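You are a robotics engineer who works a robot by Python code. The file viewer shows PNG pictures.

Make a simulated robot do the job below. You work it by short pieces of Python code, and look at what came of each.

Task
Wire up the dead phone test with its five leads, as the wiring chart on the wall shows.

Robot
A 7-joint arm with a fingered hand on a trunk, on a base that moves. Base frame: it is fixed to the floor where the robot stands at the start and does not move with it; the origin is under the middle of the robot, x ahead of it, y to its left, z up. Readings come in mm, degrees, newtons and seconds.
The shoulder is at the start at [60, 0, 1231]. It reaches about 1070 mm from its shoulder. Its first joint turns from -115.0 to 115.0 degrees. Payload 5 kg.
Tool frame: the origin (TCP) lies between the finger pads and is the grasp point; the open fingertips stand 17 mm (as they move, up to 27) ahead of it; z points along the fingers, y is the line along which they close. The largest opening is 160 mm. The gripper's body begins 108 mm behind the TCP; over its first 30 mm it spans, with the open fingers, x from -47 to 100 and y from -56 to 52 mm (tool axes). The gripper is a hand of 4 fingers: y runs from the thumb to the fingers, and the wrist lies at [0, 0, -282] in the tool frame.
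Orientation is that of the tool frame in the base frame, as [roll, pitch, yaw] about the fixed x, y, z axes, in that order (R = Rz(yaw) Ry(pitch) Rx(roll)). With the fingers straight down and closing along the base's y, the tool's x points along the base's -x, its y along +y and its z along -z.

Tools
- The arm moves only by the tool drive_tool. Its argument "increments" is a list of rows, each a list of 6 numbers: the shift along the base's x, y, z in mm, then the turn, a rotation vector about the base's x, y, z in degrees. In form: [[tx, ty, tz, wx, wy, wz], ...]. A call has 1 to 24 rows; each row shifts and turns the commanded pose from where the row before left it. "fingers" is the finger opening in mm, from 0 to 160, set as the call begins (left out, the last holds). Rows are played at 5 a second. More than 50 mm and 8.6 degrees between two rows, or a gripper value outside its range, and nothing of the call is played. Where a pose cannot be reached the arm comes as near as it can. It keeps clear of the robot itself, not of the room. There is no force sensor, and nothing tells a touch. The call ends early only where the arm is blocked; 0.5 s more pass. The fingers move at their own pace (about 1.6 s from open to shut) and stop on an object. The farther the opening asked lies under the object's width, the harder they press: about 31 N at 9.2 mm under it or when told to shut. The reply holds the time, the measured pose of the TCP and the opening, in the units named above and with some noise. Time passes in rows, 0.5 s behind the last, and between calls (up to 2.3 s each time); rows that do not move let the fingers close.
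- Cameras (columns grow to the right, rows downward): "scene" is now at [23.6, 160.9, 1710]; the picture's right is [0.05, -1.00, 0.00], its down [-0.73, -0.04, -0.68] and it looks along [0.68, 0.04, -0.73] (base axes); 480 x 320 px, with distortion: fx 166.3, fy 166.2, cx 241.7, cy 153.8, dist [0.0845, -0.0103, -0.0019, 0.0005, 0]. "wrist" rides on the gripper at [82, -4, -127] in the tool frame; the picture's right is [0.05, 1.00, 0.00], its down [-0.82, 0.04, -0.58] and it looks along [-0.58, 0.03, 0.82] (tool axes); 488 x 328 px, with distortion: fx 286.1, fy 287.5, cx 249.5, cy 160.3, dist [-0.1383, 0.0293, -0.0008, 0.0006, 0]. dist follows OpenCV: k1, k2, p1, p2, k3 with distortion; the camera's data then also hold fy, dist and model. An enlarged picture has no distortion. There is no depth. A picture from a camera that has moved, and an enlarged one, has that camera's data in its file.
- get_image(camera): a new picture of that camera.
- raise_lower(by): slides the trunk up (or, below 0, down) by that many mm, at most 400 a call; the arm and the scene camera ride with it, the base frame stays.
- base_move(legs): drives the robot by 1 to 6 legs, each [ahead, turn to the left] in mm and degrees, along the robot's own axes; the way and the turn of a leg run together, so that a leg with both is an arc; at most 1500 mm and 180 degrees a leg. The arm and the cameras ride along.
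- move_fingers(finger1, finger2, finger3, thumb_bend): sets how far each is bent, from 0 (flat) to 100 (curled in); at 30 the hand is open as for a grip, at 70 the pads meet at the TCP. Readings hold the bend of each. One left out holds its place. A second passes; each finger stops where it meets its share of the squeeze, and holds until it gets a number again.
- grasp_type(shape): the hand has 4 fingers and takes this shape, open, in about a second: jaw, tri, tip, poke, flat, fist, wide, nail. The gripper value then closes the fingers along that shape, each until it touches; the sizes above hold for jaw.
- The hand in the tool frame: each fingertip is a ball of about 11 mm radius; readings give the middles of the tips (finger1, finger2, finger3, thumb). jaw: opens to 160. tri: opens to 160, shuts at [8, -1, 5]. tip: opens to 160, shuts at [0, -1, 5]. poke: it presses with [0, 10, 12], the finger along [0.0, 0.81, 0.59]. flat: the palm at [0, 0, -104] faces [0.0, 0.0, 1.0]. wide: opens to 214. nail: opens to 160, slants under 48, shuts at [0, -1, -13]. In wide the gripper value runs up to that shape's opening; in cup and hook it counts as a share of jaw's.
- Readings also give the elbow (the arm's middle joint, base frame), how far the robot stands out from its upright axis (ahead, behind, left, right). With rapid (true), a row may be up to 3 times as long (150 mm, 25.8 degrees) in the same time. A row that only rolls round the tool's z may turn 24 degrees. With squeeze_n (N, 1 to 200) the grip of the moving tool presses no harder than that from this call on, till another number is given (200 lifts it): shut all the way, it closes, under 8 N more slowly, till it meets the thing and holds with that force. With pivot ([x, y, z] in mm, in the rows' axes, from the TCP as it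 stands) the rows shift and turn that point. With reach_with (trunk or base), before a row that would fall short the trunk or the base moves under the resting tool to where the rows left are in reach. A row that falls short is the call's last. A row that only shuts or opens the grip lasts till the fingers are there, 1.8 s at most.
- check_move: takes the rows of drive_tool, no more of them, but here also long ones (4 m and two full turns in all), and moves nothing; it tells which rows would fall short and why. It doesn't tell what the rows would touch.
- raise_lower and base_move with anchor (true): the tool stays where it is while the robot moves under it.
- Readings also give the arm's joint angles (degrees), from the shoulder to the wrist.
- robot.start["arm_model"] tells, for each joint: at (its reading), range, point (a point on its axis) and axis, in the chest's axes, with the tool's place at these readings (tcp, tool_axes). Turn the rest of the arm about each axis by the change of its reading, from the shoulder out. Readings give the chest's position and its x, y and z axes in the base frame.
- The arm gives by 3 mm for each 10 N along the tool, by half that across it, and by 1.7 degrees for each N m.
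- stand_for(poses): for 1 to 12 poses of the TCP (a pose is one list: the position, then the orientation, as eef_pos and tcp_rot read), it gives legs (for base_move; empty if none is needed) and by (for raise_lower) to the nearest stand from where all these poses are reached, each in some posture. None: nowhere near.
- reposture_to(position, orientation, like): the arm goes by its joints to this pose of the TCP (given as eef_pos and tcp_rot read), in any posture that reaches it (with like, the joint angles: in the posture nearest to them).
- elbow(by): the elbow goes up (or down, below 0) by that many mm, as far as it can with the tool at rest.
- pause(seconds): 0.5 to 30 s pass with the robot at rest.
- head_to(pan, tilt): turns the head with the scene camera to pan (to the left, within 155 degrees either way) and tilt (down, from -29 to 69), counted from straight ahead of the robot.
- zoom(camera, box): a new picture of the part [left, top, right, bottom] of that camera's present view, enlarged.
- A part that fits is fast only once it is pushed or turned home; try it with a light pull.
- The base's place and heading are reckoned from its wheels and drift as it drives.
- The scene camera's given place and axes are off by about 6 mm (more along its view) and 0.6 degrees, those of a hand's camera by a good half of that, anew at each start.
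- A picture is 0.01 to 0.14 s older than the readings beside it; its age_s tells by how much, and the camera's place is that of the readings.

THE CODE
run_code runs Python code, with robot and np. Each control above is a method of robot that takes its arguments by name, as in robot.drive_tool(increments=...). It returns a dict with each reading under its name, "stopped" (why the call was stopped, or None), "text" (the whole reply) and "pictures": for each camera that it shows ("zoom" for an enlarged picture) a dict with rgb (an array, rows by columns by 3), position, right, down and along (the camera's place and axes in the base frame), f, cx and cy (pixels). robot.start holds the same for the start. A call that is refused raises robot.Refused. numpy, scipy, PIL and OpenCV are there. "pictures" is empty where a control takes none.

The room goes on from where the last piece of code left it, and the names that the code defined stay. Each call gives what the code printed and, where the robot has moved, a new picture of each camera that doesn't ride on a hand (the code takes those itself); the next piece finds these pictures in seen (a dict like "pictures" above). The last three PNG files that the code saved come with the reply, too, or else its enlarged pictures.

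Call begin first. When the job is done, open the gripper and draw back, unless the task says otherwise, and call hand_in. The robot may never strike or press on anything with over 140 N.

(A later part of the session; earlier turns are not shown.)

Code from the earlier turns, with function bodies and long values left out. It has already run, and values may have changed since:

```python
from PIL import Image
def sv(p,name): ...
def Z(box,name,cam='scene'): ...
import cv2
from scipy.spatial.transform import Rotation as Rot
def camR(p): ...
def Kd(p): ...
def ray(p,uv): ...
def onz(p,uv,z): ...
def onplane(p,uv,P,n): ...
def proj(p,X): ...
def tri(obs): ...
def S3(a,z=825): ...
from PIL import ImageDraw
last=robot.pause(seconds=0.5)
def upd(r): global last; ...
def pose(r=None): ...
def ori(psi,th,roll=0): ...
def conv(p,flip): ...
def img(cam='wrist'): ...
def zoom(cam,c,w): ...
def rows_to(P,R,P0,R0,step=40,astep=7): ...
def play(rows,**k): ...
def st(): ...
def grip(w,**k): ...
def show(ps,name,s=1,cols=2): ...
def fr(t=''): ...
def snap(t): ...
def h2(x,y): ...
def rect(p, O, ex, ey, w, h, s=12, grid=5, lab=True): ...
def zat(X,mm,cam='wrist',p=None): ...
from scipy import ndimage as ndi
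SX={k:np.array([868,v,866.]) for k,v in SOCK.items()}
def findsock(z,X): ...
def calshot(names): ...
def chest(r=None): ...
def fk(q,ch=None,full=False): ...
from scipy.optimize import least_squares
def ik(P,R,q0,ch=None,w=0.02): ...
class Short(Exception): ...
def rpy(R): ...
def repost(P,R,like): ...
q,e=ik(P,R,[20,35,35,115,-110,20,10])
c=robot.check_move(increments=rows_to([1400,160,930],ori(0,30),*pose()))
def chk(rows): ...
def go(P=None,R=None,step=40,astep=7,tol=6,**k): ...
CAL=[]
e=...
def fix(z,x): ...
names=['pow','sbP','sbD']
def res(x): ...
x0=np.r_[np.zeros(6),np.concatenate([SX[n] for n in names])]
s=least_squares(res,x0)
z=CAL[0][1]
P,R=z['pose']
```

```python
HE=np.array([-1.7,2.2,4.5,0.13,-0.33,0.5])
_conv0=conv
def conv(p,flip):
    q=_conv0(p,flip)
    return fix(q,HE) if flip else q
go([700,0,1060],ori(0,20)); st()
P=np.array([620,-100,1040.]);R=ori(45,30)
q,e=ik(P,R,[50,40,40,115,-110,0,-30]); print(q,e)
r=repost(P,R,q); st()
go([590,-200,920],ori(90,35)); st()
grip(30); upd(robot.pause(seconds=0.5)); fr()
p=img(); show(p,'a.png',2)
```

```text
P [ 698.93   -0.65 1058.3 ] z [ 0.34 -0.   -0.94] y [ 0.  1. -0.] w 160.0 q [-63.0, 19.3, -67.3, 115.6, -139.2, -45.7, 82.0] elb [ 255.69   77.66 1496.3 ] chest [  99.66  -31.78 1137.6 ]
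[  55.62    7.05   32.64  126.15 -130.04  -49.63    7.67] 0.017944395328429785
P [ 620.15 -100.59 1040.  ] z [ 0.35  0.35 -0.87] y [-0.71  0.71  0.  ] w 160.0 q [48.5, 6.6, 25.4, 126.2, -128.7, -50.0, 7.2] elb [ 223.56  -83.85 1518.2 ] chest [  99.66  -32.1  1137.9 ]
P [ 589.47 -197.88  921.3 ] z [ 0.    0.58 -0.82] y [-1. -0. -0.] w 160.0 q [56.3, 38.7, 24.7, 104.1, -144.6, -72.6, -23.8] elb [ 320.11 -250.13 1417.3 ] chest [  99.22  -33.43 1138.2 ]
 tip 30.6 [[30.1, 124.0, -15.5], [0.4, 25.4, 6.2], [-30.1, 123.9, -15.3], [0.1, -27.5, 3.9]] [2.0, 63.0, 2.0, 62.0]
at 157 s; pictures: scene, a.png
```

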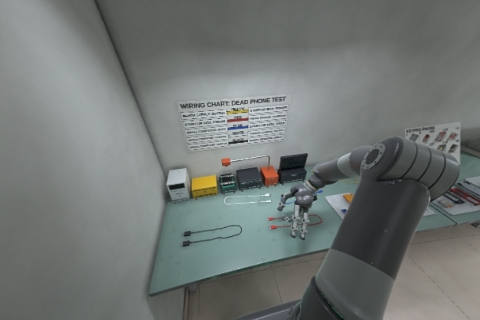

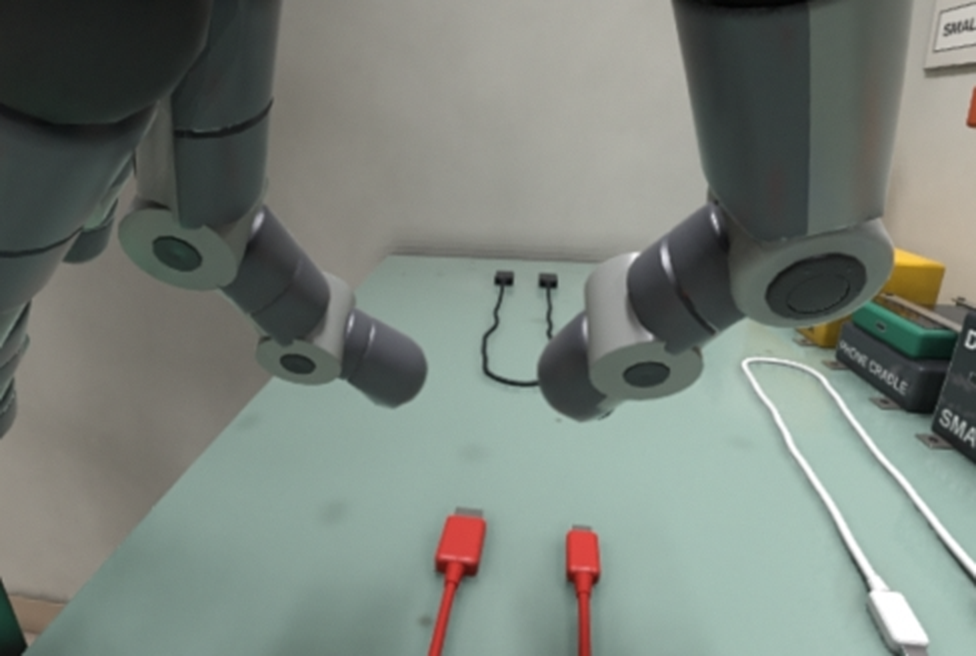

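```python
def tips(r=None):
    r=r or last; P,R=pose(r); return P+np.array(r['fingertips'])@R.T
def ballov(z,s=1):
    im=Image.fromarray(z['rgb']).resize((int(z['rgb'].shape[1]*s),int(z['rgb'].shape[0]*s)),Image.LANCZOS); dr=ImageDraw.Draw(im)
    T=tips()
    for X,r in ((T[1],10.5),(T[3],12.5)):
        v=X-z['position']; v/=np.linalg.norm(v); a=np.cross(v,[0,0,1]);a/=np.linalg.norm(a);b=np.cross(v,a)
        t=np.linspace(0,2*np.pi,60); uv=(proj(z,X+r*(np.outer(np.cos(t),a)+np.outer(np.sin(t),b)))+.5)*s
        dr.line([tuple(x) for x in uv],fill=(0,255,0))
    return np.array(im)
z=zoom('wrist',(245,185),170); show([ballov(z,2.5)],'a.png')
A1=zoom('wrist',h2(463,540),70); C1=zoom('wrist',h2(583,550),70)
go([610,-270,890]); upd(robot.pause(seconds=0.5)); p=img()
XA=onz(A1,(244,164),830); XC=onz(C1,(244,164),830); print(XA,XC)
A2=zat(XA,45,p=p);C2=zat(XC,45,p=p)
show([A1,C1,A2,C2],'b.png',1.5)
```

```text
[ 584.79 -163.07  830.  ] [ 630.1 -166.5  830. ]
at 158 s; pictures: scene, a.png, b.png
```

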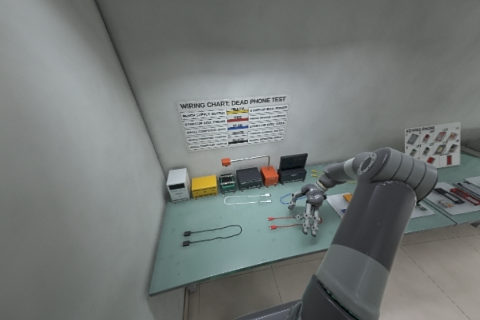

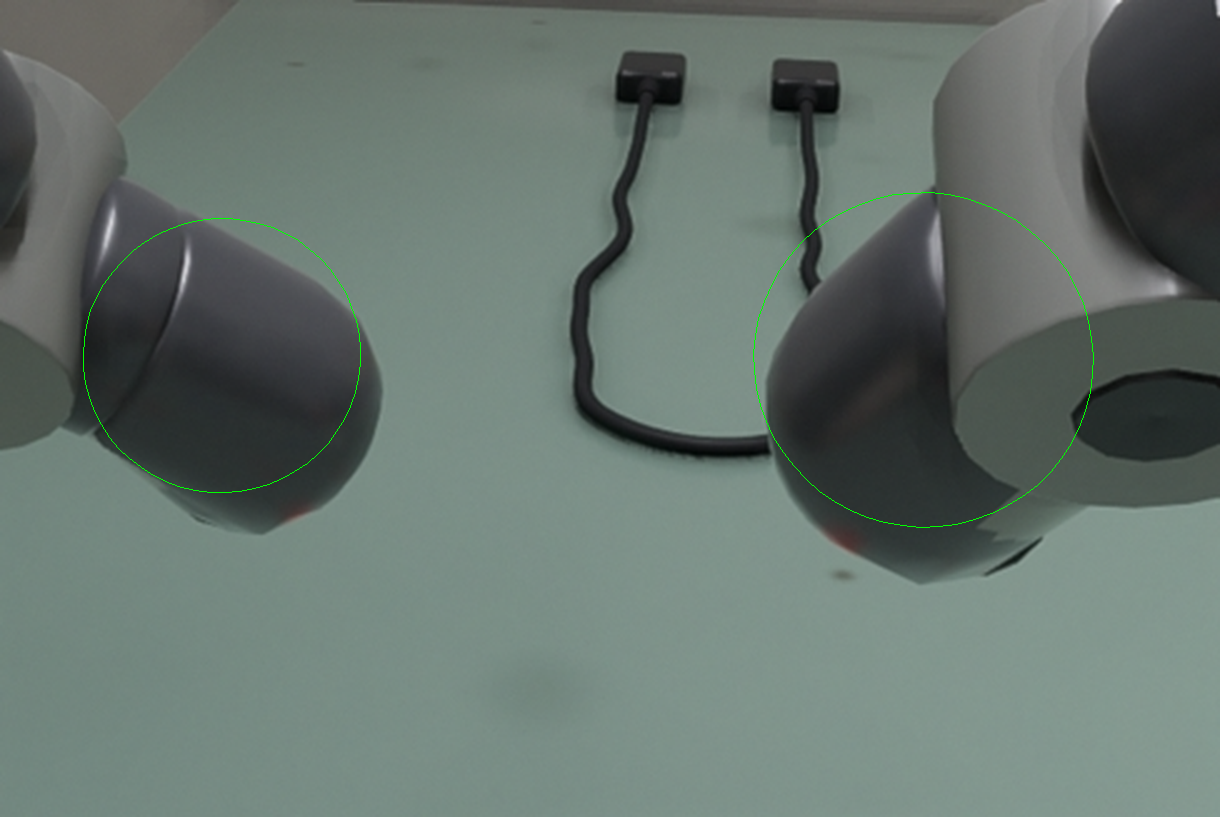

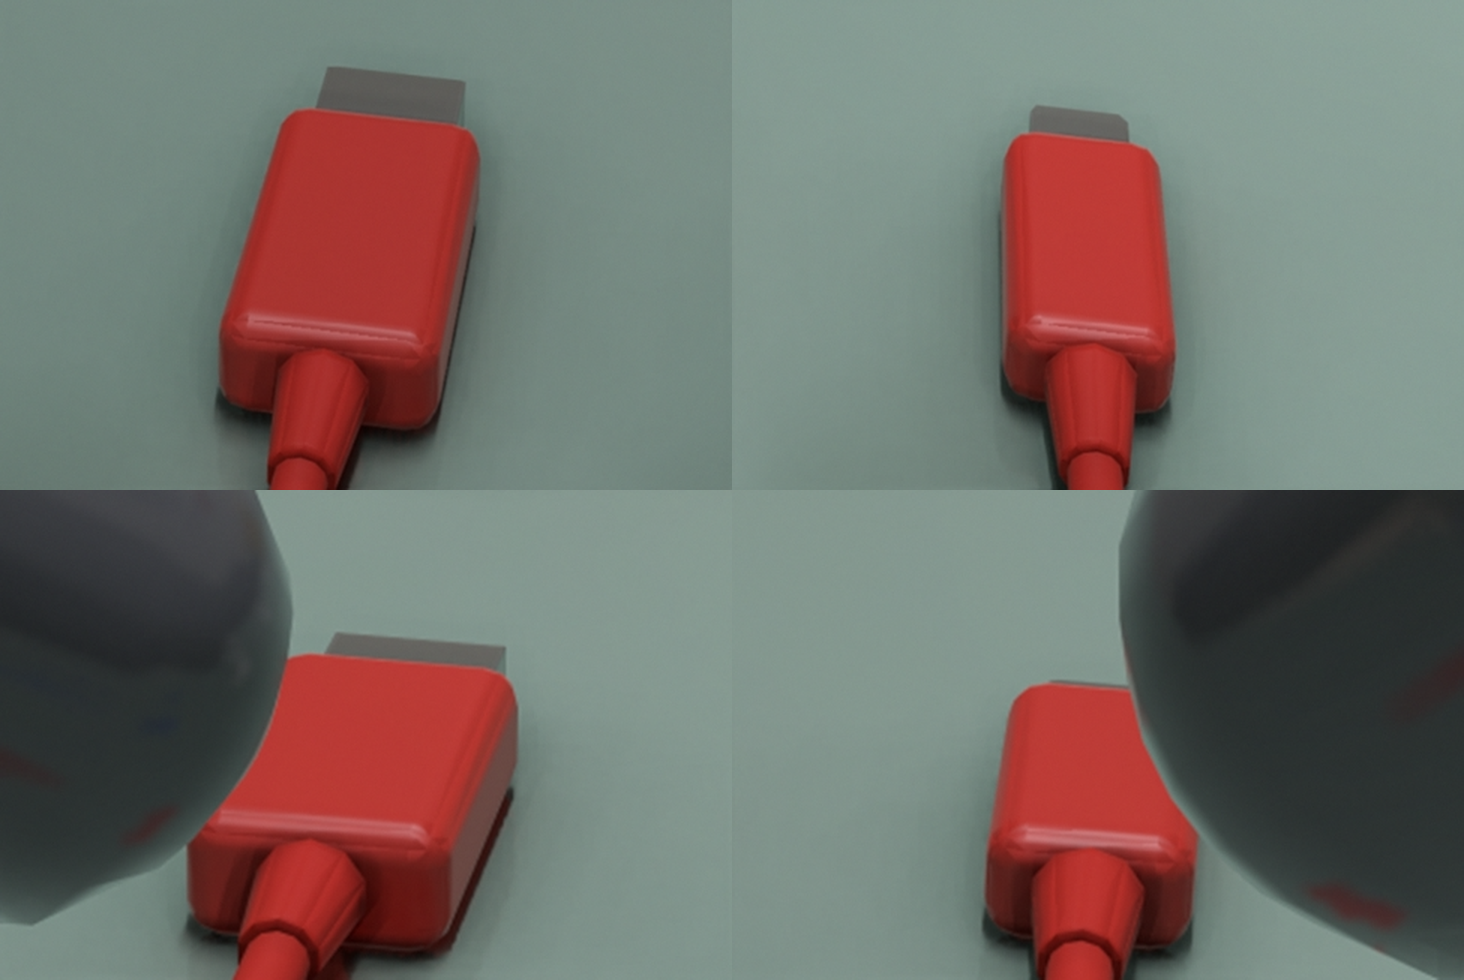

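```python
def h15(x,y): return ((x%732+.5)/1.5-.5,(y%490+.5)/1.5-.5)
print(A1['rgb'].shape)
a=tri([(A1,h15(328,68)),(A2,h15(335,633))]); b=tri([(A1,h15(466,82)),(A2,h15(506,647))]); print(a,b,np.linalg.norm(a[0]-b[0]))
print(tri([(A1,h15(425,428)),(A2,h15(435,950))]))
grip(20)
go([590,-80,880]); go([590,-80,850]); upd(robot.pause(seconds=0.5))
zs=[]
for i in range(9):
    play([[0,0,-2,0,0,0]]); T=tips(); print(850-2*(i+1),pose()[0],T[:,2],last['width'],last['fingertips'][0],np.degrees(np.arcsin(pose()[1][2,1])).round(2))
    if i>=3: zs.append(zoom('wrist',(245,200),150))
show(zs,'a.png',1,3)
```

```text
(327, 488, 3)
(array([ 579.51, -133.57,  823.89]), [0.11, 0.11]) (array([ 591.36, -134.2 ,  823.56]), [0.07, 0.07]) 11.870052433274843
(array([ 589.58, -166.96,  816.89]), [0.03, 0.03])
848 [590.35 -82.78 846.6 ] [841.63 841.81 875.21 843.04] 20.4 [30.2, 125.3, -15.0] 0.08
846 [590.45 -81.23 845.2 ] [840.23 840.41 873.81 841.64] 20.4 [30.2, 125.3, -15.0] 0.08
844 [591.68 -81.   842.5 ] [837.53 837.71 871.11 838.94] 20.4 [30.2, 125.3, -15.0] 0.08
842 [589.69 -80.97 839.9 ] [834.93 835.11 868.51 836.34] 20.4 [30.2, 125.3, -15.0] 0.08
840 [589.91 -80.94 839.4 ] [834.01 834.56 867.68 835.91] 20.6 [30.2, 125.3, -15.0] -0.08
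838 [591.11 -81.45 839.3 ] [833.2  834.34 866.88 835.94] 20.3 [30.2, 125.3, -15.0] -0.41
836 [591.14 -81.35 839.  ] [832.31 833.96 866.09 837.02] 20.8 [30.2, 125.3, -15.0] -0.65
834 [591.14 -81.35 838.8 ] [831.34 833.66 865.22 836.94] 20.8 [30.2, 125.3, -15.0] -0.98
832 [591.36 -81.64 839.1 ] [831.1  833.87 864.99 836.75] 19.2 [30.2, 125.3, -15.0] -1.22
at 167 s; pictures: scene, a.png
```

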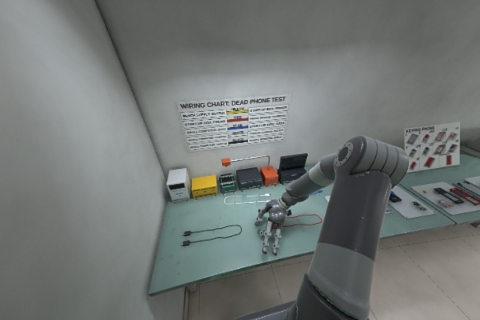

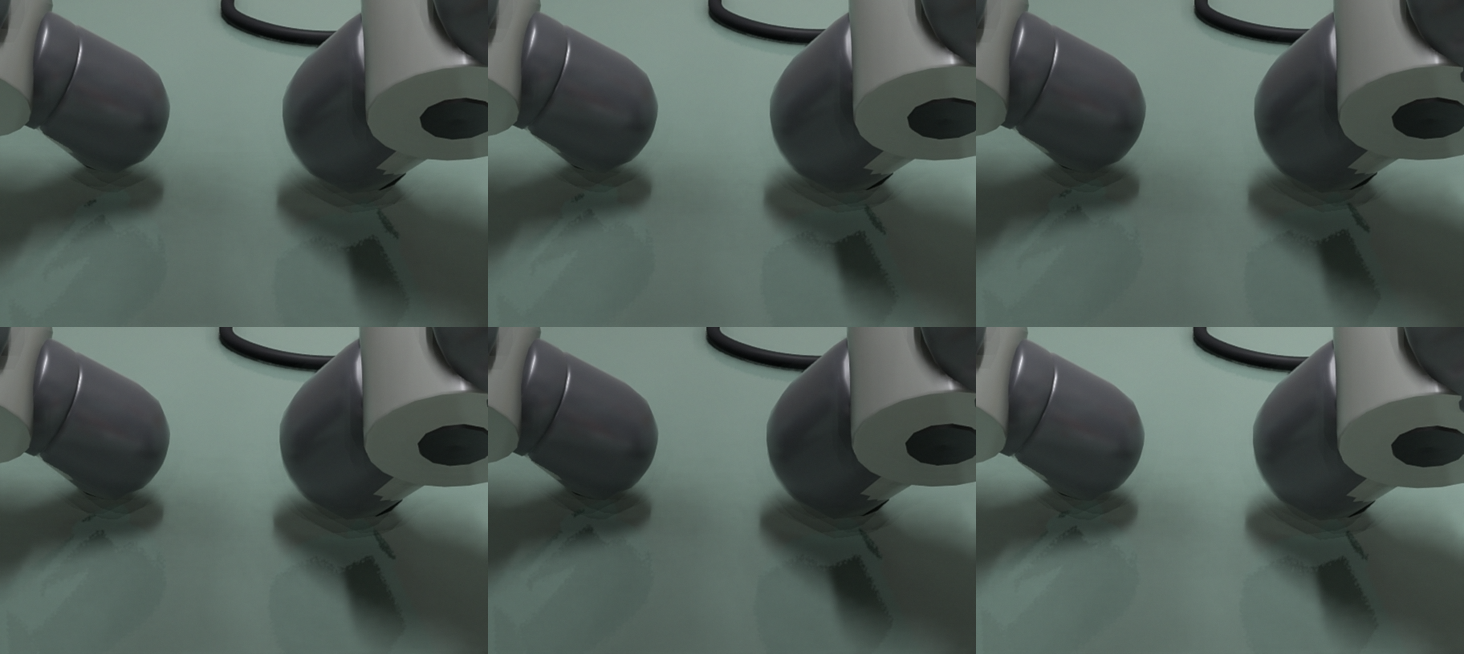

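```python
go([590,-80,900],tol=12); go([560,-80,940],ori(90,0))
HE=np.zeros(6)
FT=[]
for wd in (12,30,50,80,60,20):
    grip(wd); upd(robot.pause(seconds=0.5))
    for k in (1,3):
        p=img(); X=tips()[k]; z=zat(X,50,p=p); FT.append((k,z,np.array(last['fingertips'])[k],last['width']))
show([ballov(f[1]) if i>=10 else f[1] for i,f in enumerate(FT)],'a.png',0.75,4)
```

```text
at 179 s; pictures: scene, a.png
```

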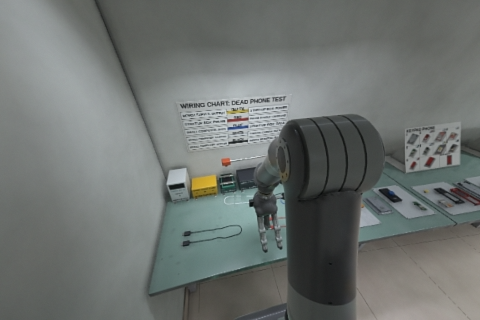

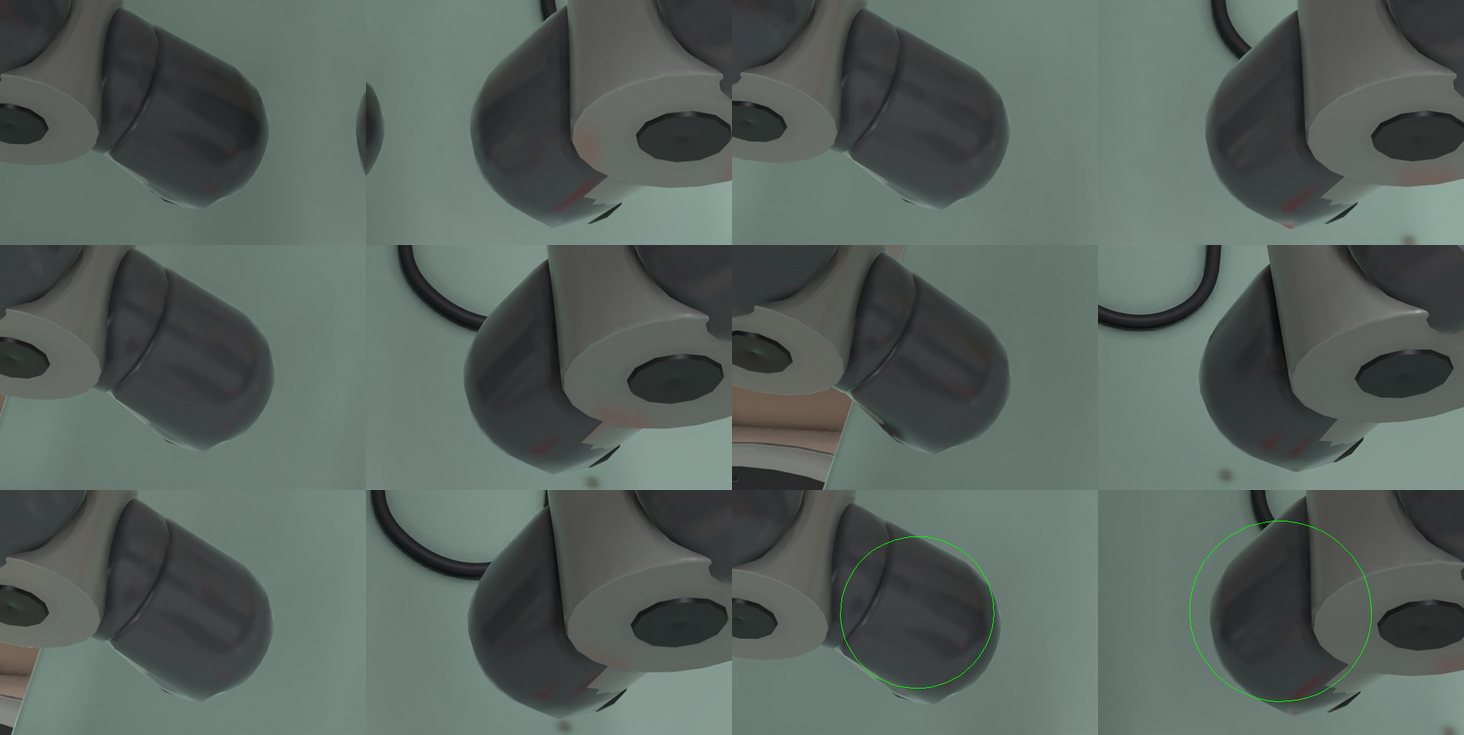

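```python
def outline(z,k):
    im=cv2.GaussianBlur(z['rgb'].astype(np.float32),(0,0),1.0); g=im[...,1]-0.5*(im[...,0]+im[...,2])+0.25*im[...,1]
    c=np.array([255,172.]) if k==1 else np.array([255,172.]); pts=[]
    for a in (np.arange(-25,75,5) if k==1 else np.arange(110,205,5)):
        rr=np.arange(70,150,.25); xy=c+np.outer(rr,[np.cos(np.radians(a)),np.sin(np.radians(a))])
        v=ndi.map_coordinates(g,[xy[:,1],xy[:,0]],order=1); d=np.gradient(ndi.gaussian_filter1d(v,3)); pts.append(xy[np.argmax(d)])
    return np.array(pts)
OL=[outline(f[1],f[0]) for f in FT]
def res(x):
    o=[]
    for (k,z,t,w),pts in zip(FT,OL):
        q=fix(z,np.r_[x[:3],0,0,0]); P,R=z['pose']; X=P+R@t
        for uv in pts:
            o_,v=ray(q,uv); o.append(np.linalg.norm(np.cross(X-o_,v))-x[3+(k==3)])
    return np.array(o)
s=least_squares(res,[0,0,0,10.5,12.5],loss='soft_l1',f_scale=.4); print(s.x,s.fun.std())
# each ball separately
for (k,z,t,w),pts in zip(FT,OL):
    P,R=z['pose']; X=P+R@t; Rc=camR(z)
    def r2(y): return [np.linalg.norm(np.cross(X+Rc@[y[0],y[1],0]-ray(z,uv)[0],ray(z,uv)[1]))-(10.3 if k==1 else 12.4) for uv in pts]
    s2=least_squares(r2,[0,0],loss='soft_l1',f_scale=.3); print(k,w,t,s2.x,s2.fun.std().round(2))
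```

```text
[-2.04 -2.27 -3.79  9.53 11.84] 0.3797568308696545
1 11.2 [ 0.3 15.5  5.9] [1.17 1.29] 0.07
3 11.2 [  0.2 -18.5   4.2] [2.05 1.09] 0.06
1 28.8 [ 0.4 25.4  5.7] [2.21 1.42] 0.07
3 28.8 [ -0.6 -27.1   4.2] [2.3  1.82] 0.07
1 48.4 [-0.1 35.1  7.3] [1.83 1.06] 0.06
3 48.4 [  0.  -38.2   3.4] [1.4  1.77] 0.08
1 79.0 [-0.1 50.5  6.2] [2.33 1.67] 0.09
3 79.0 [ -0.5 -52.1   4. ] [2.11 1.9 ] 0.07
1 58.8 [-0.5 39.6  6.1] [1.62 1.98] 0.07
3 58.8 [  0.  -42.    2.6] [1.95 2.07] 0.08
1 20.7 [-0.2 19.3  5.5] [1.01 1.78] 0.07
3 20.7 [  0.3 -21.6   3.5] [2.85 1.14] 0.06
at 179 s; pictures: none, as the robot has not moved
```

```python
HE=np.array([-1.9,-1.6,0,0,0,-0.3]); ZT=823.5
from scipy.spatial import ConvexHull
DIM={'A':[26,16,8,1.4],'C':[24,12,6.5,1.3],'H':[26,20,10,1.5],'B':[24,10,10,1.5]}
MET={'A':[10,12,4.5],'C':[7,8.3,2.5],'H':[9,14,4.5],'B':[9,5.5,5.5]}
_i=np.arange(160)+.5; _ph=np.arccos(1-2*_i/160); _th=np.pi*(1+5**.5)*_i
SPH=np.c_[np.cos(_th)*np.sin(_ph),np.sin(_th)*np.sin(_ph),np.cos(_ph)]
def pR(x): return Rot.from_euler('ZYX',[x[3],-x[4],x[5]],degrees=True).as_matrix()   # x: pos(3) of rear face centre, yaw, pitch(nose up), roll
def corners(x,dim):
    L,W,T,r=dim
    c=np.array([[a,b,d] for a in (r,L-r) for b in (r-W/2,W/2-r) for d in (r-T/2,T/2-r)])
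    return x[:3]+c@pR(x).T
def pin(z,X):
    c=(X-z['position'])@camR(z); return np.stack([z['f']*c[...,0]/c[...,2]+z['cx'],z['f']*c[...,1]/c[...,2]+z['cy']],-1)
def hull(z,x,dim):
    X=(corners(x,dim)[:,None]+dim[3]*SPH[None]).reshape(-1,3); uv=pin(z,X); h=ConvexHull(uv); return uv[h.vertices],X[h.vertices]
def chan(rgb,col):
    im=cv2.GaussianBlur(rgb.astype(np.float32),(0,0),0.8); R,G,B=im[...,0],im[...,1],im[...,2]
    if col=='red': return 100*(R-G)/(R+G+B+30)
    if col=='blue': return 100*(B-0.5*(R+G))/(R+G+B+30)
    if col=='yellow': return 100*(0.5*(R+G)-B)/(R+G+B+30)
    if col=='white': return (R+B-0.8*G)/3
    if col=='black': return -G/2
def edges(z,x,dim,col,rng,balls):
    uv,X=hull(z,x,dim); uv=np.vstack([uv,uv[:1]]); s=np.r_[0,np.cumsum(np.linalg.norm(np.diff(uv,axis=0),axis=1))]
    t=np.arange(0,s[-1],4.); f=lambda t:np.c_[np.interp(t%s[-1],s,uv[:,0]),np.interp(t%s[-1],s,uv[:,1])]
    p=f(t); tg=f(t+1.5)-f(t-1.5); n=np.c_[tg[:,1],-tg[:,0]]; n/=np.linalg.norm(n,axis=1)[:,None]
    if np.mean(np.sum(n*(p-p.mean(0)),1))<0: n=-n
    sc=z['f']/((x[:3]-z['position'])@z['along']); ok=np.ones(len(p),bool)
    for Xb,r in balls:
        c=pin(z,Xb); ok&=np.linalg.norm(p-c,axis=1)>(r+0.8)*z['f']/((Xb-z['position'])@z['along'])
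    for a in np.arange(0,16,1.):
        ok&=np.linalg.norm(p-pin(z,x[:3]-pR(x)[:,0]*a),axis=1)>3.8*sc
    g=chan(z['rgb'],col); H,W=g.shape; ok&=(p[:,0]>3)&(p[:,0]<W-4)&(p[:,1]>3)&(p[:,1]<H-4)
    p,n=p[ok],n[ok]; rr=np.arange(-rng*sc,rng*sc,.25); xy=p[:,None]+rr[None,:,None]*n[:,None]
    v=ndi.map_coordinates(g,[xy[...,1],xy[...,0]],order=1,mode='nearest'); d=-np.gradient(ndi.gaussian_filter1d(v,2,axis=1),axis=1)
    k=np.argmax(d,1); st_=d[np.arange(len(p)),k]; good=st_>0.2*np.median(st_)
    return xy[np.arange(len(p)),k][good],n[good],sc
def supp(z,x,dim,n):
    C=corners(x,dim); c=(C-z['position'])@camR(z); uv=pin(z,C)
    # support of each corner sphere in direction n (small-angle ellipse)
    m=c[:,:2]/c[:,2:]; return np.max(n@uv.T+dim[3]*z['f']/c[:,2][None]*np.sqrt(1+(n@m.T)**2),axis=1)
def ballsof(z):
    P,R=z['pose']; T=P+np.array(z['ft'])@R.T; return [(T[1],10.3),(T[3],12.4)]
_zoom0=zoom
def zoom(cam,c,w):
    q=_zoom0(cam,c,w); q['ft']=last['fingertips']; return q
def fitplug(zs,x0,dim,col,sig,dsig=None,rngs=(2.5,1.5,.8,.5,.4)):
    if isinstance(zs,dict): zs=[zs]
    x0=np.array(x0,float); y0=np.r_[x0,dim]; sg=np.r_[sig,dsig if dsig is not None else [0]*4]; fr_=sg>0; y=y0.copy()
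    for rg in rngs:
        E=[edges(z,y[:6],y[6:],col,rg,ballsof(z) if z['cam']=='wrist' else []) for z in zs]
        def res(v):
            w=y0.copy(); w[fr_]=v
            return np.r_[np.concatenate([(supp(z,w[:6],w[6:],n)-np.sum(e*n,1))/sc for z,(e,n,sc) in zip(zs,E)]),0.2*(v-y0[fr_])/sg[fr_]]
        s=least_squares(res,y[fr_],loss='soft_l1',f_scale=0.1*rg+0.03); y[fr_]=s.x
    rms=np.median(np.abs(s.fun[:-fr_.sum()]))
    return y[:6],y[6:],rms,E
def overlay(z,x,kind,dim=None,s=1.5,E=None,extra=()):
    dim=DIM[kind] if dim is None else dim
    im=Image.fromarray(z['rgb']); im=im.resize((int(im.width*s),int(im.height*s)),Image.LANCZOS); dr=ImageDraw.Draw(im,'RGBA')
    f=lambda uv:[tuple((u+.5)*s-.5) for u in uv]
    uv,_=hull(z,x,dim); dr.line(f(np.vstack([uv,uv[:1]])),fill=(0,255,0,200))
    l,w,t=MET[kind]; R=pR(x); L=dim[0]
    q=np.array([[L+l,a*w/2,b*t/2] for a,b in ((1,1),(-1,1),(-1,-1),(1,-1),(1,1))]); dr.line(f(pin(z,x[:3]+q@R.T)),fill=(255,0,255,200))
    if E is not None:
        for u in f(E[0]): dr.point(u,fill=(255,255,0,255))
    for X in extra: dr.line(f(pin(z,np.array(X))),fill=(0,255,255,200))
    return np.array(im)
grip(60); go([605,-165,900],ori(90,0)); upd(robot.pause(seconds=.5)); p=img()
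A1=zat([585,-157,828],60,p=p); C1=zat([630,-160,828],60,p=p)
go([605,-215,880],ori(90,20)); upd(robot.pause(seconds=.5)); p=img()
A2=zat([585,-157,828],60,p=p); C2=zat([630,-160,828],60,p=p)
show([rect(A1,[585,-157,831.5],[1,0,0],[0,1,0],40,60,10),rect(C1,[630,-160,830],[1,0,0],[0,1,0],40,60,10),rect(A2,[585,-157,831.5],[1,0,0],[0,1,0],40,60,10),rect(C2,[630,-160,830],[1,0,0],[0,1,0],40,60,10)],'a.png',1,4)
```

```text
at 183 s; pictures: scene, a.png
```

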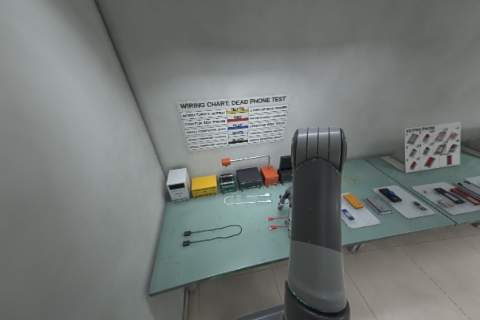

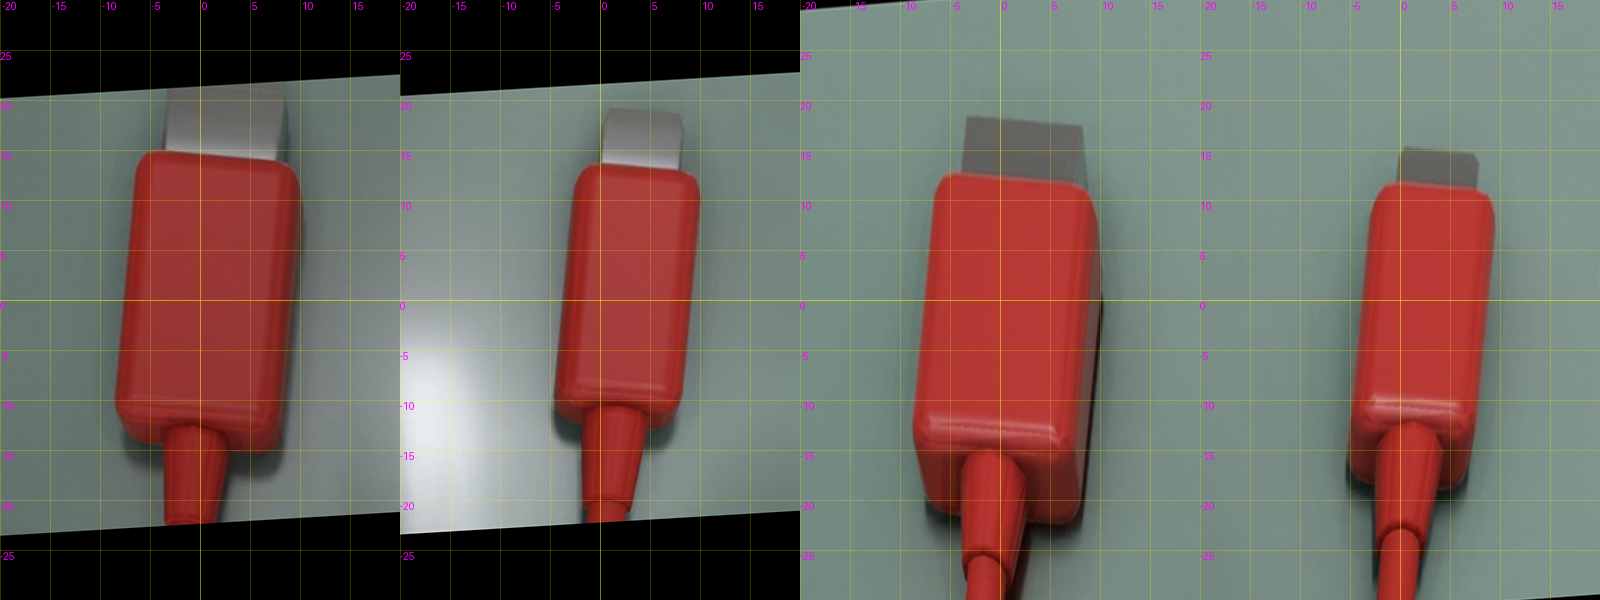

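```python
o=[]
for z,x0,k in ((A1,[584.7,-168.5,827.5,85,0,0],'A'),(A2,[584.7,-171,827.5,85,0,0],'A'),(C1,[631.7,-169.5,826.8,85,0,0],'C'),(C2,[631.2,-171.5,826.8,85,0,0],'C')):
    x,d,rms,E=fitplug(z,x0,DIM[k],'red',[5,5,0,5,0,0],[2,2,2,1]); print(x,d,rms); o.append(overlay(z,x,k,d,E=E[0]))
for zz,x0,k in (([A1,A2],[584.7,-168.5,827.5,85,0,0],'A'),([C1,C2],[631.7,-169.5,826.8,85,0,0],'C')):
    x,d,rms,E=fitplug(zz,x0,DIM[k],'red',[5,5,5,5,0,0],[2,2,2,1]); print(x,d,rms)
show(o,'a.png')
```

```text
[ 584.   -169.14  827.5    84.88    0.      0.  ] [27.3  15.88  8.27  1.84] 0.02489676035036841
[ 583.78 -171.26  827.5    86.14    0.      0.  ] [28.15 15.63  7.23  1.67] 0.10805290389142655
[ 631.93 -170.34  826.8    84.88    0.      0.  ] [23.99 12.43  8.54  2.19] 0.015288863472308019
[ 631.35 -172.09  826.8    84.49    0.      0.  ] [23.95 12.61  8.43  2.54] 0.018687658120839674
[ 583.33 -167.65  824.83   83.46    0.      0.  ] [26.86 15.86  8.64  1.22] 0.10570304660179901
[ 631.89 -169.72  824.62   84.19    0.      0.  ] [24.79 12.67  7.58  2.29] 0.13529051264495295
at 183 s; pictures: a.png
```

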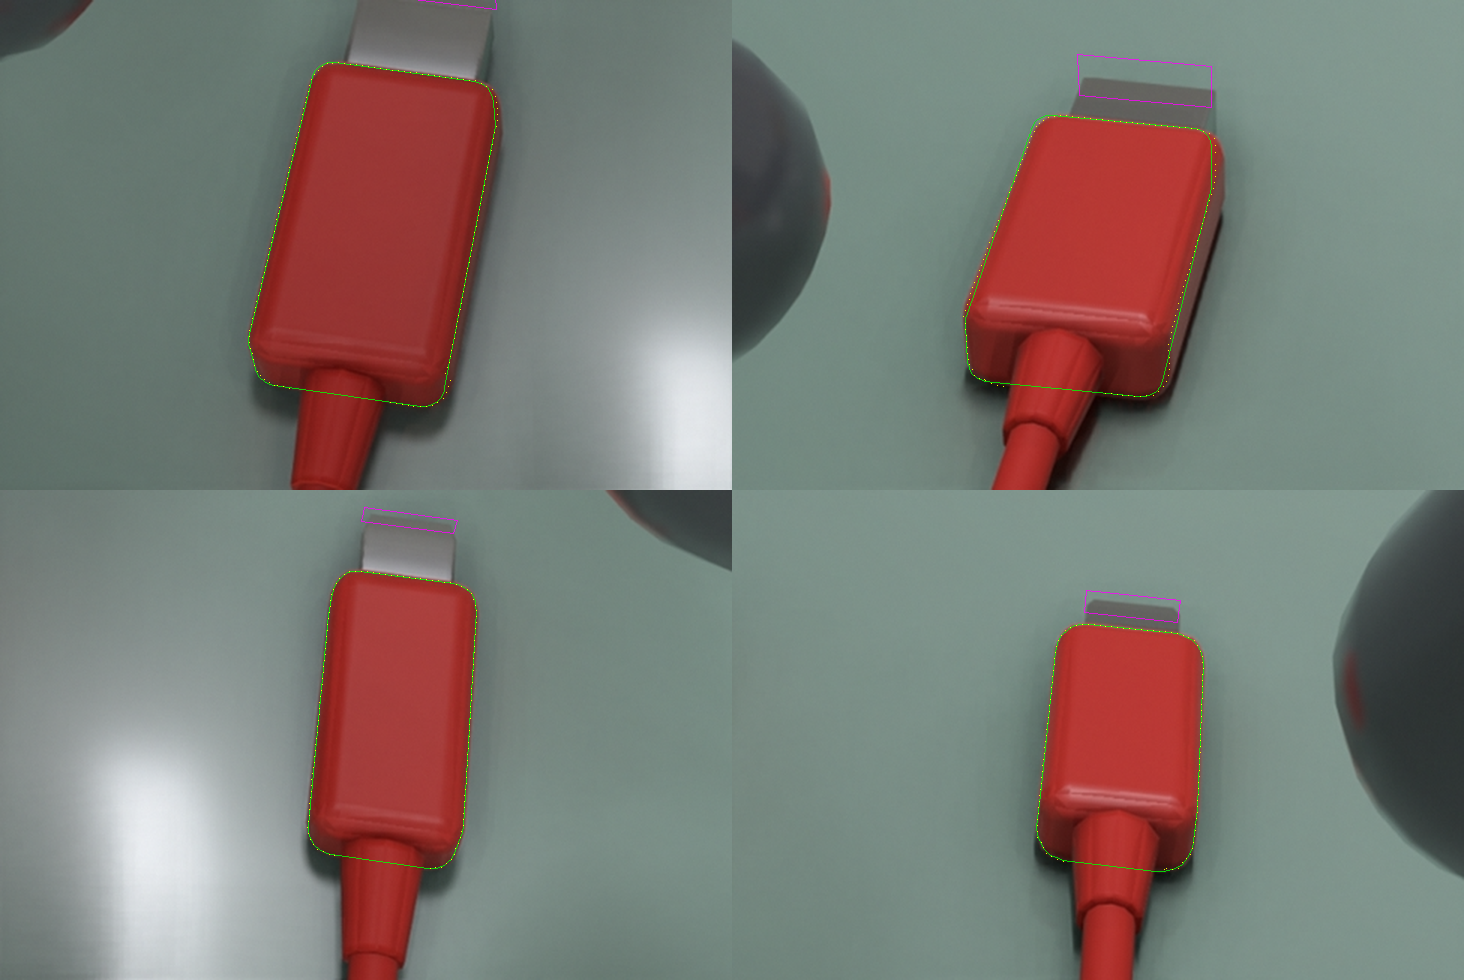

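```python
DIM['A']=[27,16,8.5,1.8]; DIM['C']=[24,12.4,7.8,2.1]
def chan(rgb,col):
    im=cv2.GaussianBlur(rgb.astype(np.float32),(0,0),0.7); R,G,B=im[...,0],im[...,1],im[...,2]
    if col=='red': return (0.45*R-G)/2
    if col=='blue': return (0.6*B-0.5*(R+G))/2
    if col=='yellow': return (0.45*(R+G)-B)/2
    if col=='white': return (R+B-0.8*G)/3
    if col=='black': return -G/2
def dvec(psi): return np.array([np.cos(np.radians(psi)),np.sin(np.radians(psi)),0])
def tcp_for(x,R,back,z):
    P=x[:3]+dvec(x[3])*back-R@np.array([0,0,5.]); P[2]=z; return P
def plugshot(x,mm=60):
    p=img(); return zat(x[:3]+pR(x)[:,0]*15,mm,p=p)
def fine(P,R=None,tol=0.7,n=3,**k):
    for i in range(n):
        P0,R0=pose(); RR=R0 if R is None else R
        if np.linalg.norm(np.array(P)-P0)<tol and np.degrees(Rot.from_matrix(RR@R0.T).magnitude())<0.5: break
        play(rows_to(P,RR,P0,R0,10,3)+[[0]*6],**k)
    return np.array(P)-pose()[0]
x=np.array([583.8,-169,827.7,85,0,0]); kind='A'; col='red'
R=ori(85,35,1.5); grip(27)
go(tcp_for(x,R,6,870),R); go(tcp_for(x,R,6,853),R); print(fine(tcp_for(x,R,6,853),R))
z=plugshot(x); x1,_,rms,E=fitplug(z,x,DIM[kind],col,[5,5,3,5,1,1]); print(x1,rms)
x2,_,rms,_=fitplug(z,x,DIM[kind],col,[5,5,0,5,0,0]); print(x2,rms)
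show([overlay(z,x1,kind,E=E[0]),overlay(z,x2,kind)],'a.png'); st()
```

```text
[0.07 0.6  0.  ]
[ 583.81 -174.81  831.21   84.64   -2.07   -0.55] 0.03657739459990556
[ 583.64 -169.59  827.7    82.97    0.      0.  ] 0.09265529634108206
P [ 584.11 -166.49  853.  ] z [ 0.03  0.57 -0.82] y [-1.    0.09  0.02] w 26.6 q [25.2, 41.1, -11.6, 109.9, -117.2, -70.3, -43.6] elb [ 409.9  -163.02 1406.3 ] chest [  98.21  -32.99 1136.5 ]
at 188 s; pictures: scene, a.png
```

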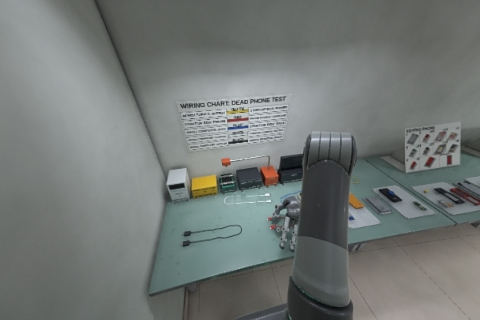

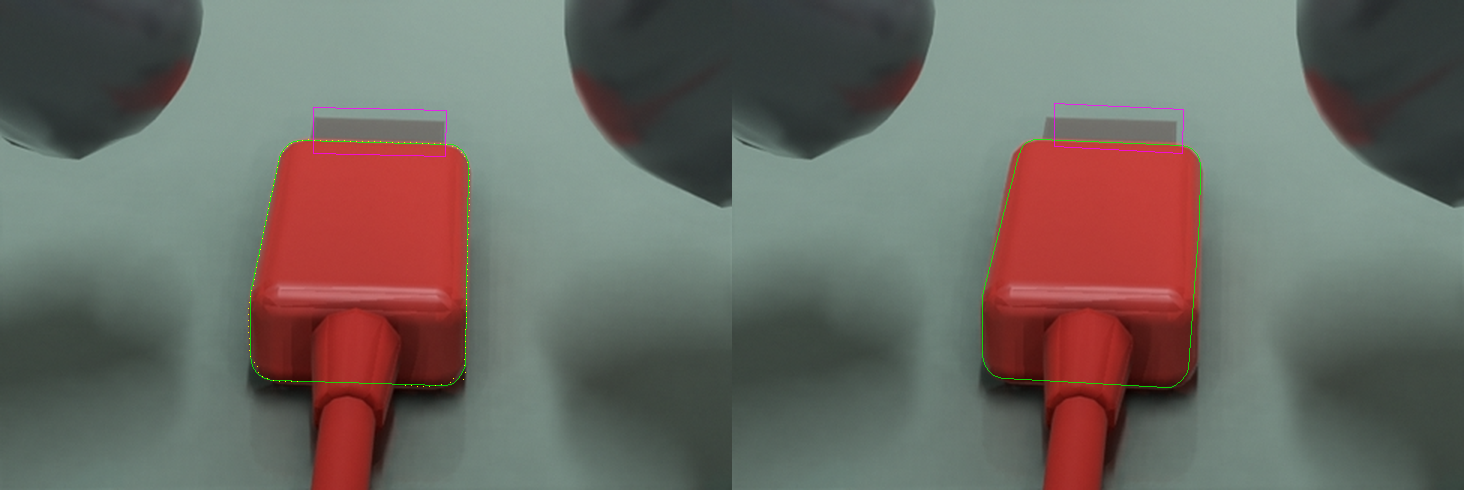

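```python
def fitdims(zs,x0s,dim,col,zsig=1.0):
    xs=[np.array(x,float) for x in x0s]; dim=np.array(dim,float)
    for rg in (1.5,1,.6,.5,.4):
        E=[edges(z,x,dim,col,rg,ballsof(z)) for z,x in zip(zs,xs)]
        def un(v): return v[:4],[np.r_[v[5+4*i:9+4*i],v[4],0] for i in range(len(zs))]
        def res(v):
            d,X=un(v)
            return np.r_[np.concatenate([(supp(z,x,d,n)-np.sum(e*n,1))/sc for z,x,(e,n,sc) in zip(zs,X,E)]),[0.2*(x[2]-ZT-d[2]/2)/zsig for x in X],v[4]*0.5]
        s=least_squares(res,np.r_[dim,0,np.concatenate([x[:4] for x in xs])],loss='soft_l1',f_scale=0.1); dim,xs=un(s.x)
    return dim,xs,np.median(abs(s.fun)),E
d,xs,rms,E=fitdims([A1,A2,z],[[584,-169.1,827.5,85,0,0],[583.9,-171.3,827.5,85,0,0],x1],[27,16.4,8.5,1.8],'red'); print(d,rms,np.array(xs))
o=[overlay(a,b,'A',d,E=e[0]) for a,b,e in zip([A1,A2,z],xs,E)]
d2,xs2,rms,E=fitdims([C1,C2],[[631.9,-170.3,826.8,85,0,0],[631.35,-172.1,826.8,85,0,0]],[24,12.5,8.3,2],'red'); print(d2,rms,np.array(xs2))
o.append(overlay(C2,xs2[1],'C',d2,E=E[1][0])); show(o,'a.png')
```

```text
[27.96 16.4   7.84  2.29] 0.052368011014412436 [[ 583.86 -168.9   826.5    85.      0.05    0.  ]
 [ 584.53 -173.1   828.95   85.87    0.05    0.  ]
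 [ 583.76 -173.15  829.51   84.43    0.05    0.  ]]
Traceback (most recent call last):
  File "code29", line 12, in <module>
    o=[overlay(a,b,'A',d,E=e[0]) for a,b,e in zip([A1,A2,z],xs,E)]
       ~~~~~~~^^^^^^^^^^^^^^^^^^
  File "code26", line 66, in overlay
    for u in f(E[0]): dr.point(u,fill=(255,255,0,255))
             ~^^^^^^
  File "code26", line 61, in <lambda>
    f=lambda uv:[tuple((u+.5)*s-.5) for u in uv]
                 ~~~~~^^^^^^^^^^^^^
TypeError: 'numpy.float64' object is not iterable
at 188 s; pictures: none, as the robot has not moved
```

```python
def chroma(rgb,col):
    im=cv2.GaussianBlur(rgb.astype(np.float32),(0,0),0.7); R,G,B=im[...,0],im[...,1],im[...,2]
    if col=='red': return np.tanh(((R-G)/(R+G+20)-0.05)/0.08)
    if col=='blue': return np.tanh(((B-G)/(B+G+20)-0.06)/0.08)
    if col=='yellow': return np.tanh(((R-B)/(R+B+20)-0.12)/0.12)
    return chan(rgb,col)/30
def edges(z,x,dim,col,rng,balls):
    uv,X=hull(z,x,dim); uv=np.vstack([uv,uv[:1]]); s=np.r_[0,np.cumsum(np.linalg.norm(np.diff(uv,axis=0),axis=1))]
    t=np.arange(0,s[-1],4.); f=lambda t:np.c_[np.interp(t%s[-1],s,uv[:,0]),np.interp(t%s[-1],s,uv[:,1])]
    p=f(t); tg=f(t+1.5)-f(t-1.5); n=np.c_[tg[:,1],-tg[:,0]]; n/=np.linalg.norm(n,axis=1)[:,None]
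    if np.mean(np.sum(n*(p-p.mean(0)),1))<0: n=-n
    sc=z['f']/((x[:3]-z['position'])@z['along']); ok=np.ones(len(p),bool)
    for Xb,r in balls:
        c=pin(z,Xb); ok&=np.linalg.norm(p-c,axis=1)>(r+0.8)*z['f']/((Xb-z['position'])@z['along'])
    for a in np.arange(0,16,1.):
        ok&=np.linalg.norm(p-pin(z,x[:3]-pR(x)[:,0]*a),axis=1)>3.8*sc
    g=chroma(z['rgb'],col); H,W=g.shape; ok&=(p[:,0]>3)&(p[:,0]<W-4)&(p[:,1]>3)&(p[:,1]<H-4)
    p,n=p[ok],n[ok]; rr=np.arange(-rng*sc,rng*sc,.25); xy=p[:,None]+rr[None,:,None]*n[:,None]
    v=ndi.map_coordinates(g,[xy[...,1],xy[...,0]],order=1,mode='nearest'); d=-np.gradient(ndi.gaussian_filter1d(v,2,axis=1),axis=1)
    k=np.argmax(d,1); st_=d[np.arange(len(p)),k]; good=st_>0.25*np.median(st_)
    e=xy[np.arange(len(p)),k][good]; n=n[good]
    rr=np.arange(-4,3.01,.25); xy=e[:,None]+rr[None,:,None]*n[:,None]; im=cv2.GaussianBlur(z['rgb'].astype(np.float32),(0,0),0.6)
    d=sum(np.gradient(ndi.gaussian_filter1d(ndi.map_coordinates(im[...,c],[xy[...,1],xy[...,0]],order=1,mode='nearest'),2,axis=1),axis=1)**2*w for c,w in ((0,.5),(1,1),(2,.5)))
    d[:,:6]=0; d[:,-5:]=0
    return xy[np.arange(len(e)),np.argmax(d,1)],n,sc
d,xs,rms,E=fitdims([A1,A2,z],[[584,-169.1,827.5,85,0,0],[583.9,-171.3,827.5,85,0,0],x1],[27,16.4,8.5,1.8],'red'); print(d,rms,np.array(xs))
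o=[overlay(a,b,'A',d,E=e) for a,b,e in zip([A1,A2,z],xs,E)]
d2,xs2,rms,E=fitdims([C1,C2],[[631.9,-170.3,826.8,85,0,0],[631.35,-172.1,826.8,85,0,0]],[24,12.5,8.3,2],'red'); print(d2,rms,np.array(xs2))
o.append(overlay(C2,xs2[1],'C',d2,E=E[1])); show(o,'a.png')
x=np.array([583.8,-171,827.7,85,0,0])
print(fine(tcp_for(x,R,6,843),R)); play([[0,0,-2.5,0,0,0],[0,0,-2.5,0,0,0],[0]*6]); st()
g0=plugshot(x,70)
grip(0,squeeze_n=15); upd(robot.pause(seconds=1)); fr(); st()
g1=plugshot(x,70)
show([g0,g1],'b.png',1.5)
```

```text
[27.45 16.72  9.43  2.66] 0.030513920367253547 [[ 584.39 -169.52  828.14   84.86   -0.04    0.  ]
 [ 584.36 -173.04  828.76   85.15   -0.04    0.  ]
 [ 583.91 -170.02  827.6    84.34   -0.04    0.  ]]
[24.48 12.68  8.08  2.52] 0.01884725928379066 [[ 631.71 -170.97  827.81   84.6    -0.      0.  ]
 [ 631.28 -172.72  827.12   84.46   -0.      0.  ]]
[ 0.16  0.46 -0.3 ]
P [ 583.92 -168.64  840.7 ] z [ 0.03  0.57 -0.82] y [-1.    0.08  0.02] w 26.6 q [25.6, 42.8, -11.5, 109.4, -116.8, -69.4, -45.1] elb [ 414.71 -169.78 1396.1 ] chest [  98.05  -32.83 1136.6 ]
 tip 6.4 [[29.9, 117.2, -8.4], [0.0, 10.6, 6.8], [-29.7, 114.7, -7.6], [-0.6, -17.0, 4.6]] [8.0, 70.0, 11.0, 68.0]
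P [ 584.21 -168.73  841.2 ] z [ 0.03  0.57 -0.82] y [-1.    0.09  0.02] w 6.4 q [25.6, 42.8, -11.5, 109.3, -116.8, -69.5, -44.9] elb [ 418.   -169.72 1394.4 ] chest [  98.05  -32.83 1136.5 ]
at 193 s; pictures: scene, a.png, b.png
```

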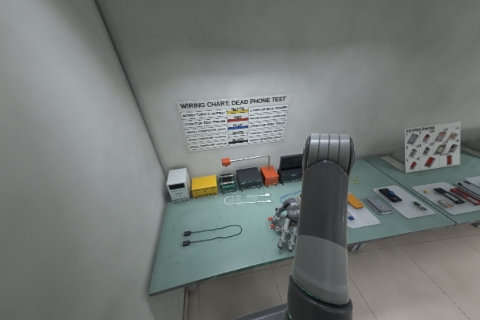

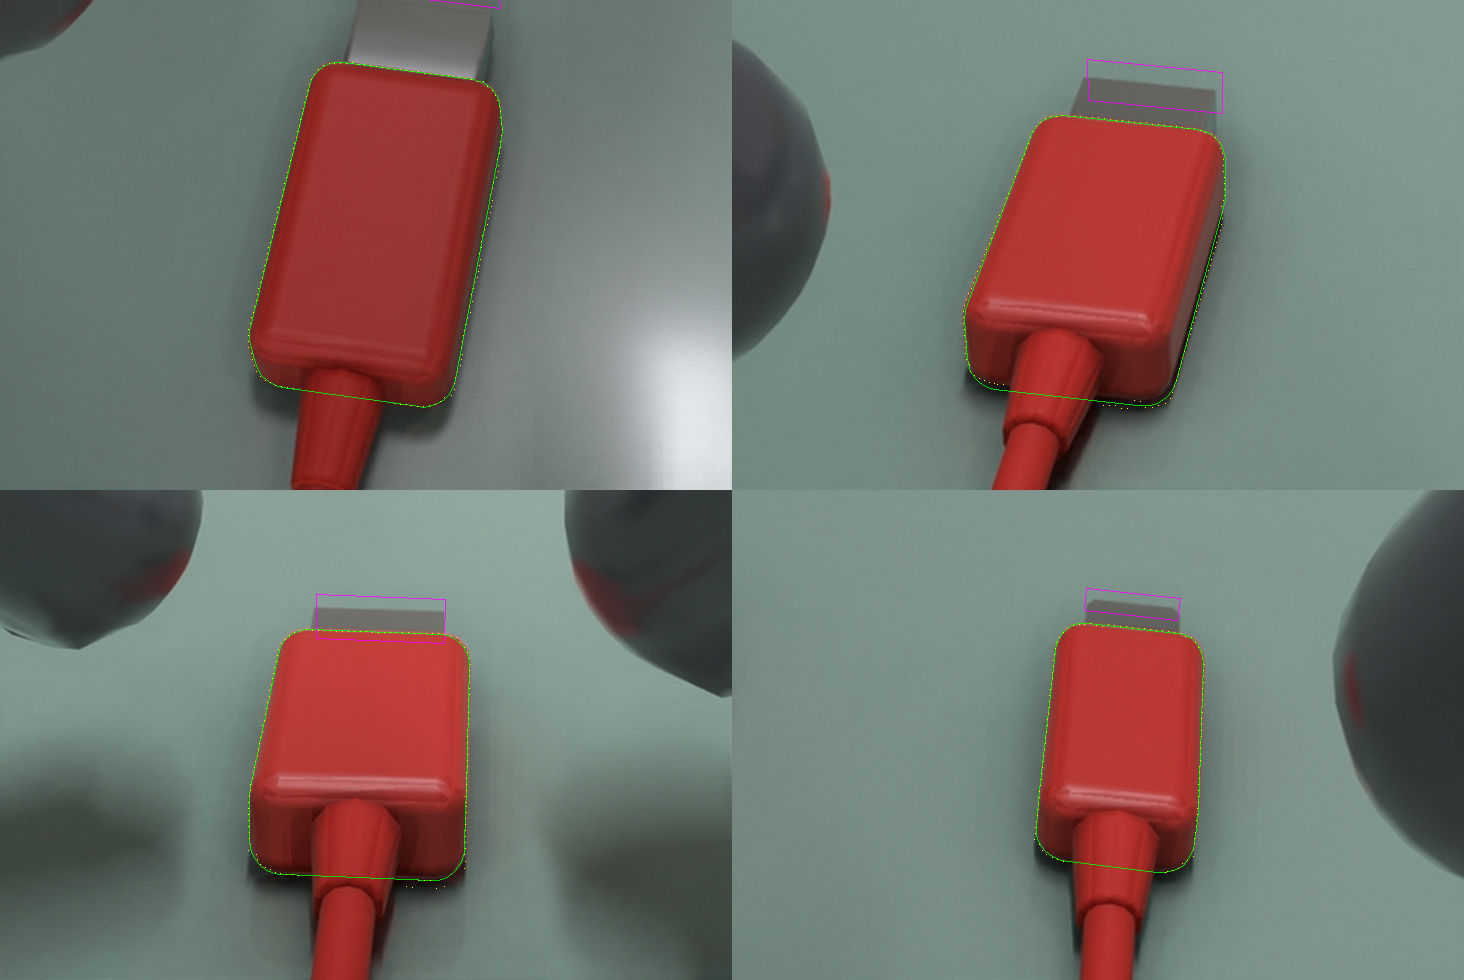

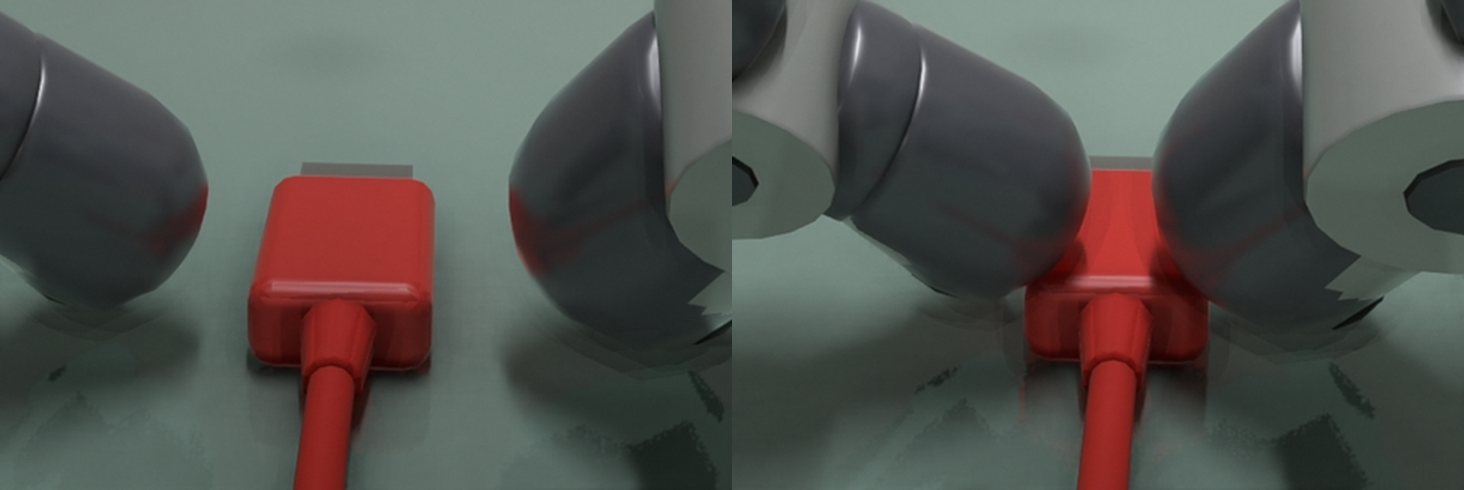

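```python
play([[0,0,3,0,0,0]]*4+[[0]*6]); fr(); x[2]+=9
g2=plugshot(x,70)
play([[0,0,8,0,0,0]]*4+[[0]*6]); fr(); x[2]+=32
g3=plugshot(x,70); show([g2,g3],'a.png',1.5); st()
```

```text
tip 0.0 [[29.8, 121.4, -12.5], [0.0, 6.3, 7.2], [-29.9, 122.1, -13.2], [0.3, -11.5, 3.8]] [3.0, 71.0, 4.0, 70.0]
 tip 0.0 [[29.6, 106.3, -0.1], [0.2, 5.9, 5.6], [-30.1, 97.3, 3.9], [-0.3, -11.6, 4.4]] [16.0, 71.0, 24.0, 70.0]
P [ 585.31 -168.57  883.2 ] z [ 0.03  0.57 -0.82] y [-1.    0.09  0.02] w 0.0 q [24.9, 37.6, -12.4, 110.1, -117.9, -73.5, -40.2] elb [ 394.91 -157.71 1420.1 ] chest [  98.15  -32.86 1136.5 ]
at 196 s; pictures: scene, a.png
```

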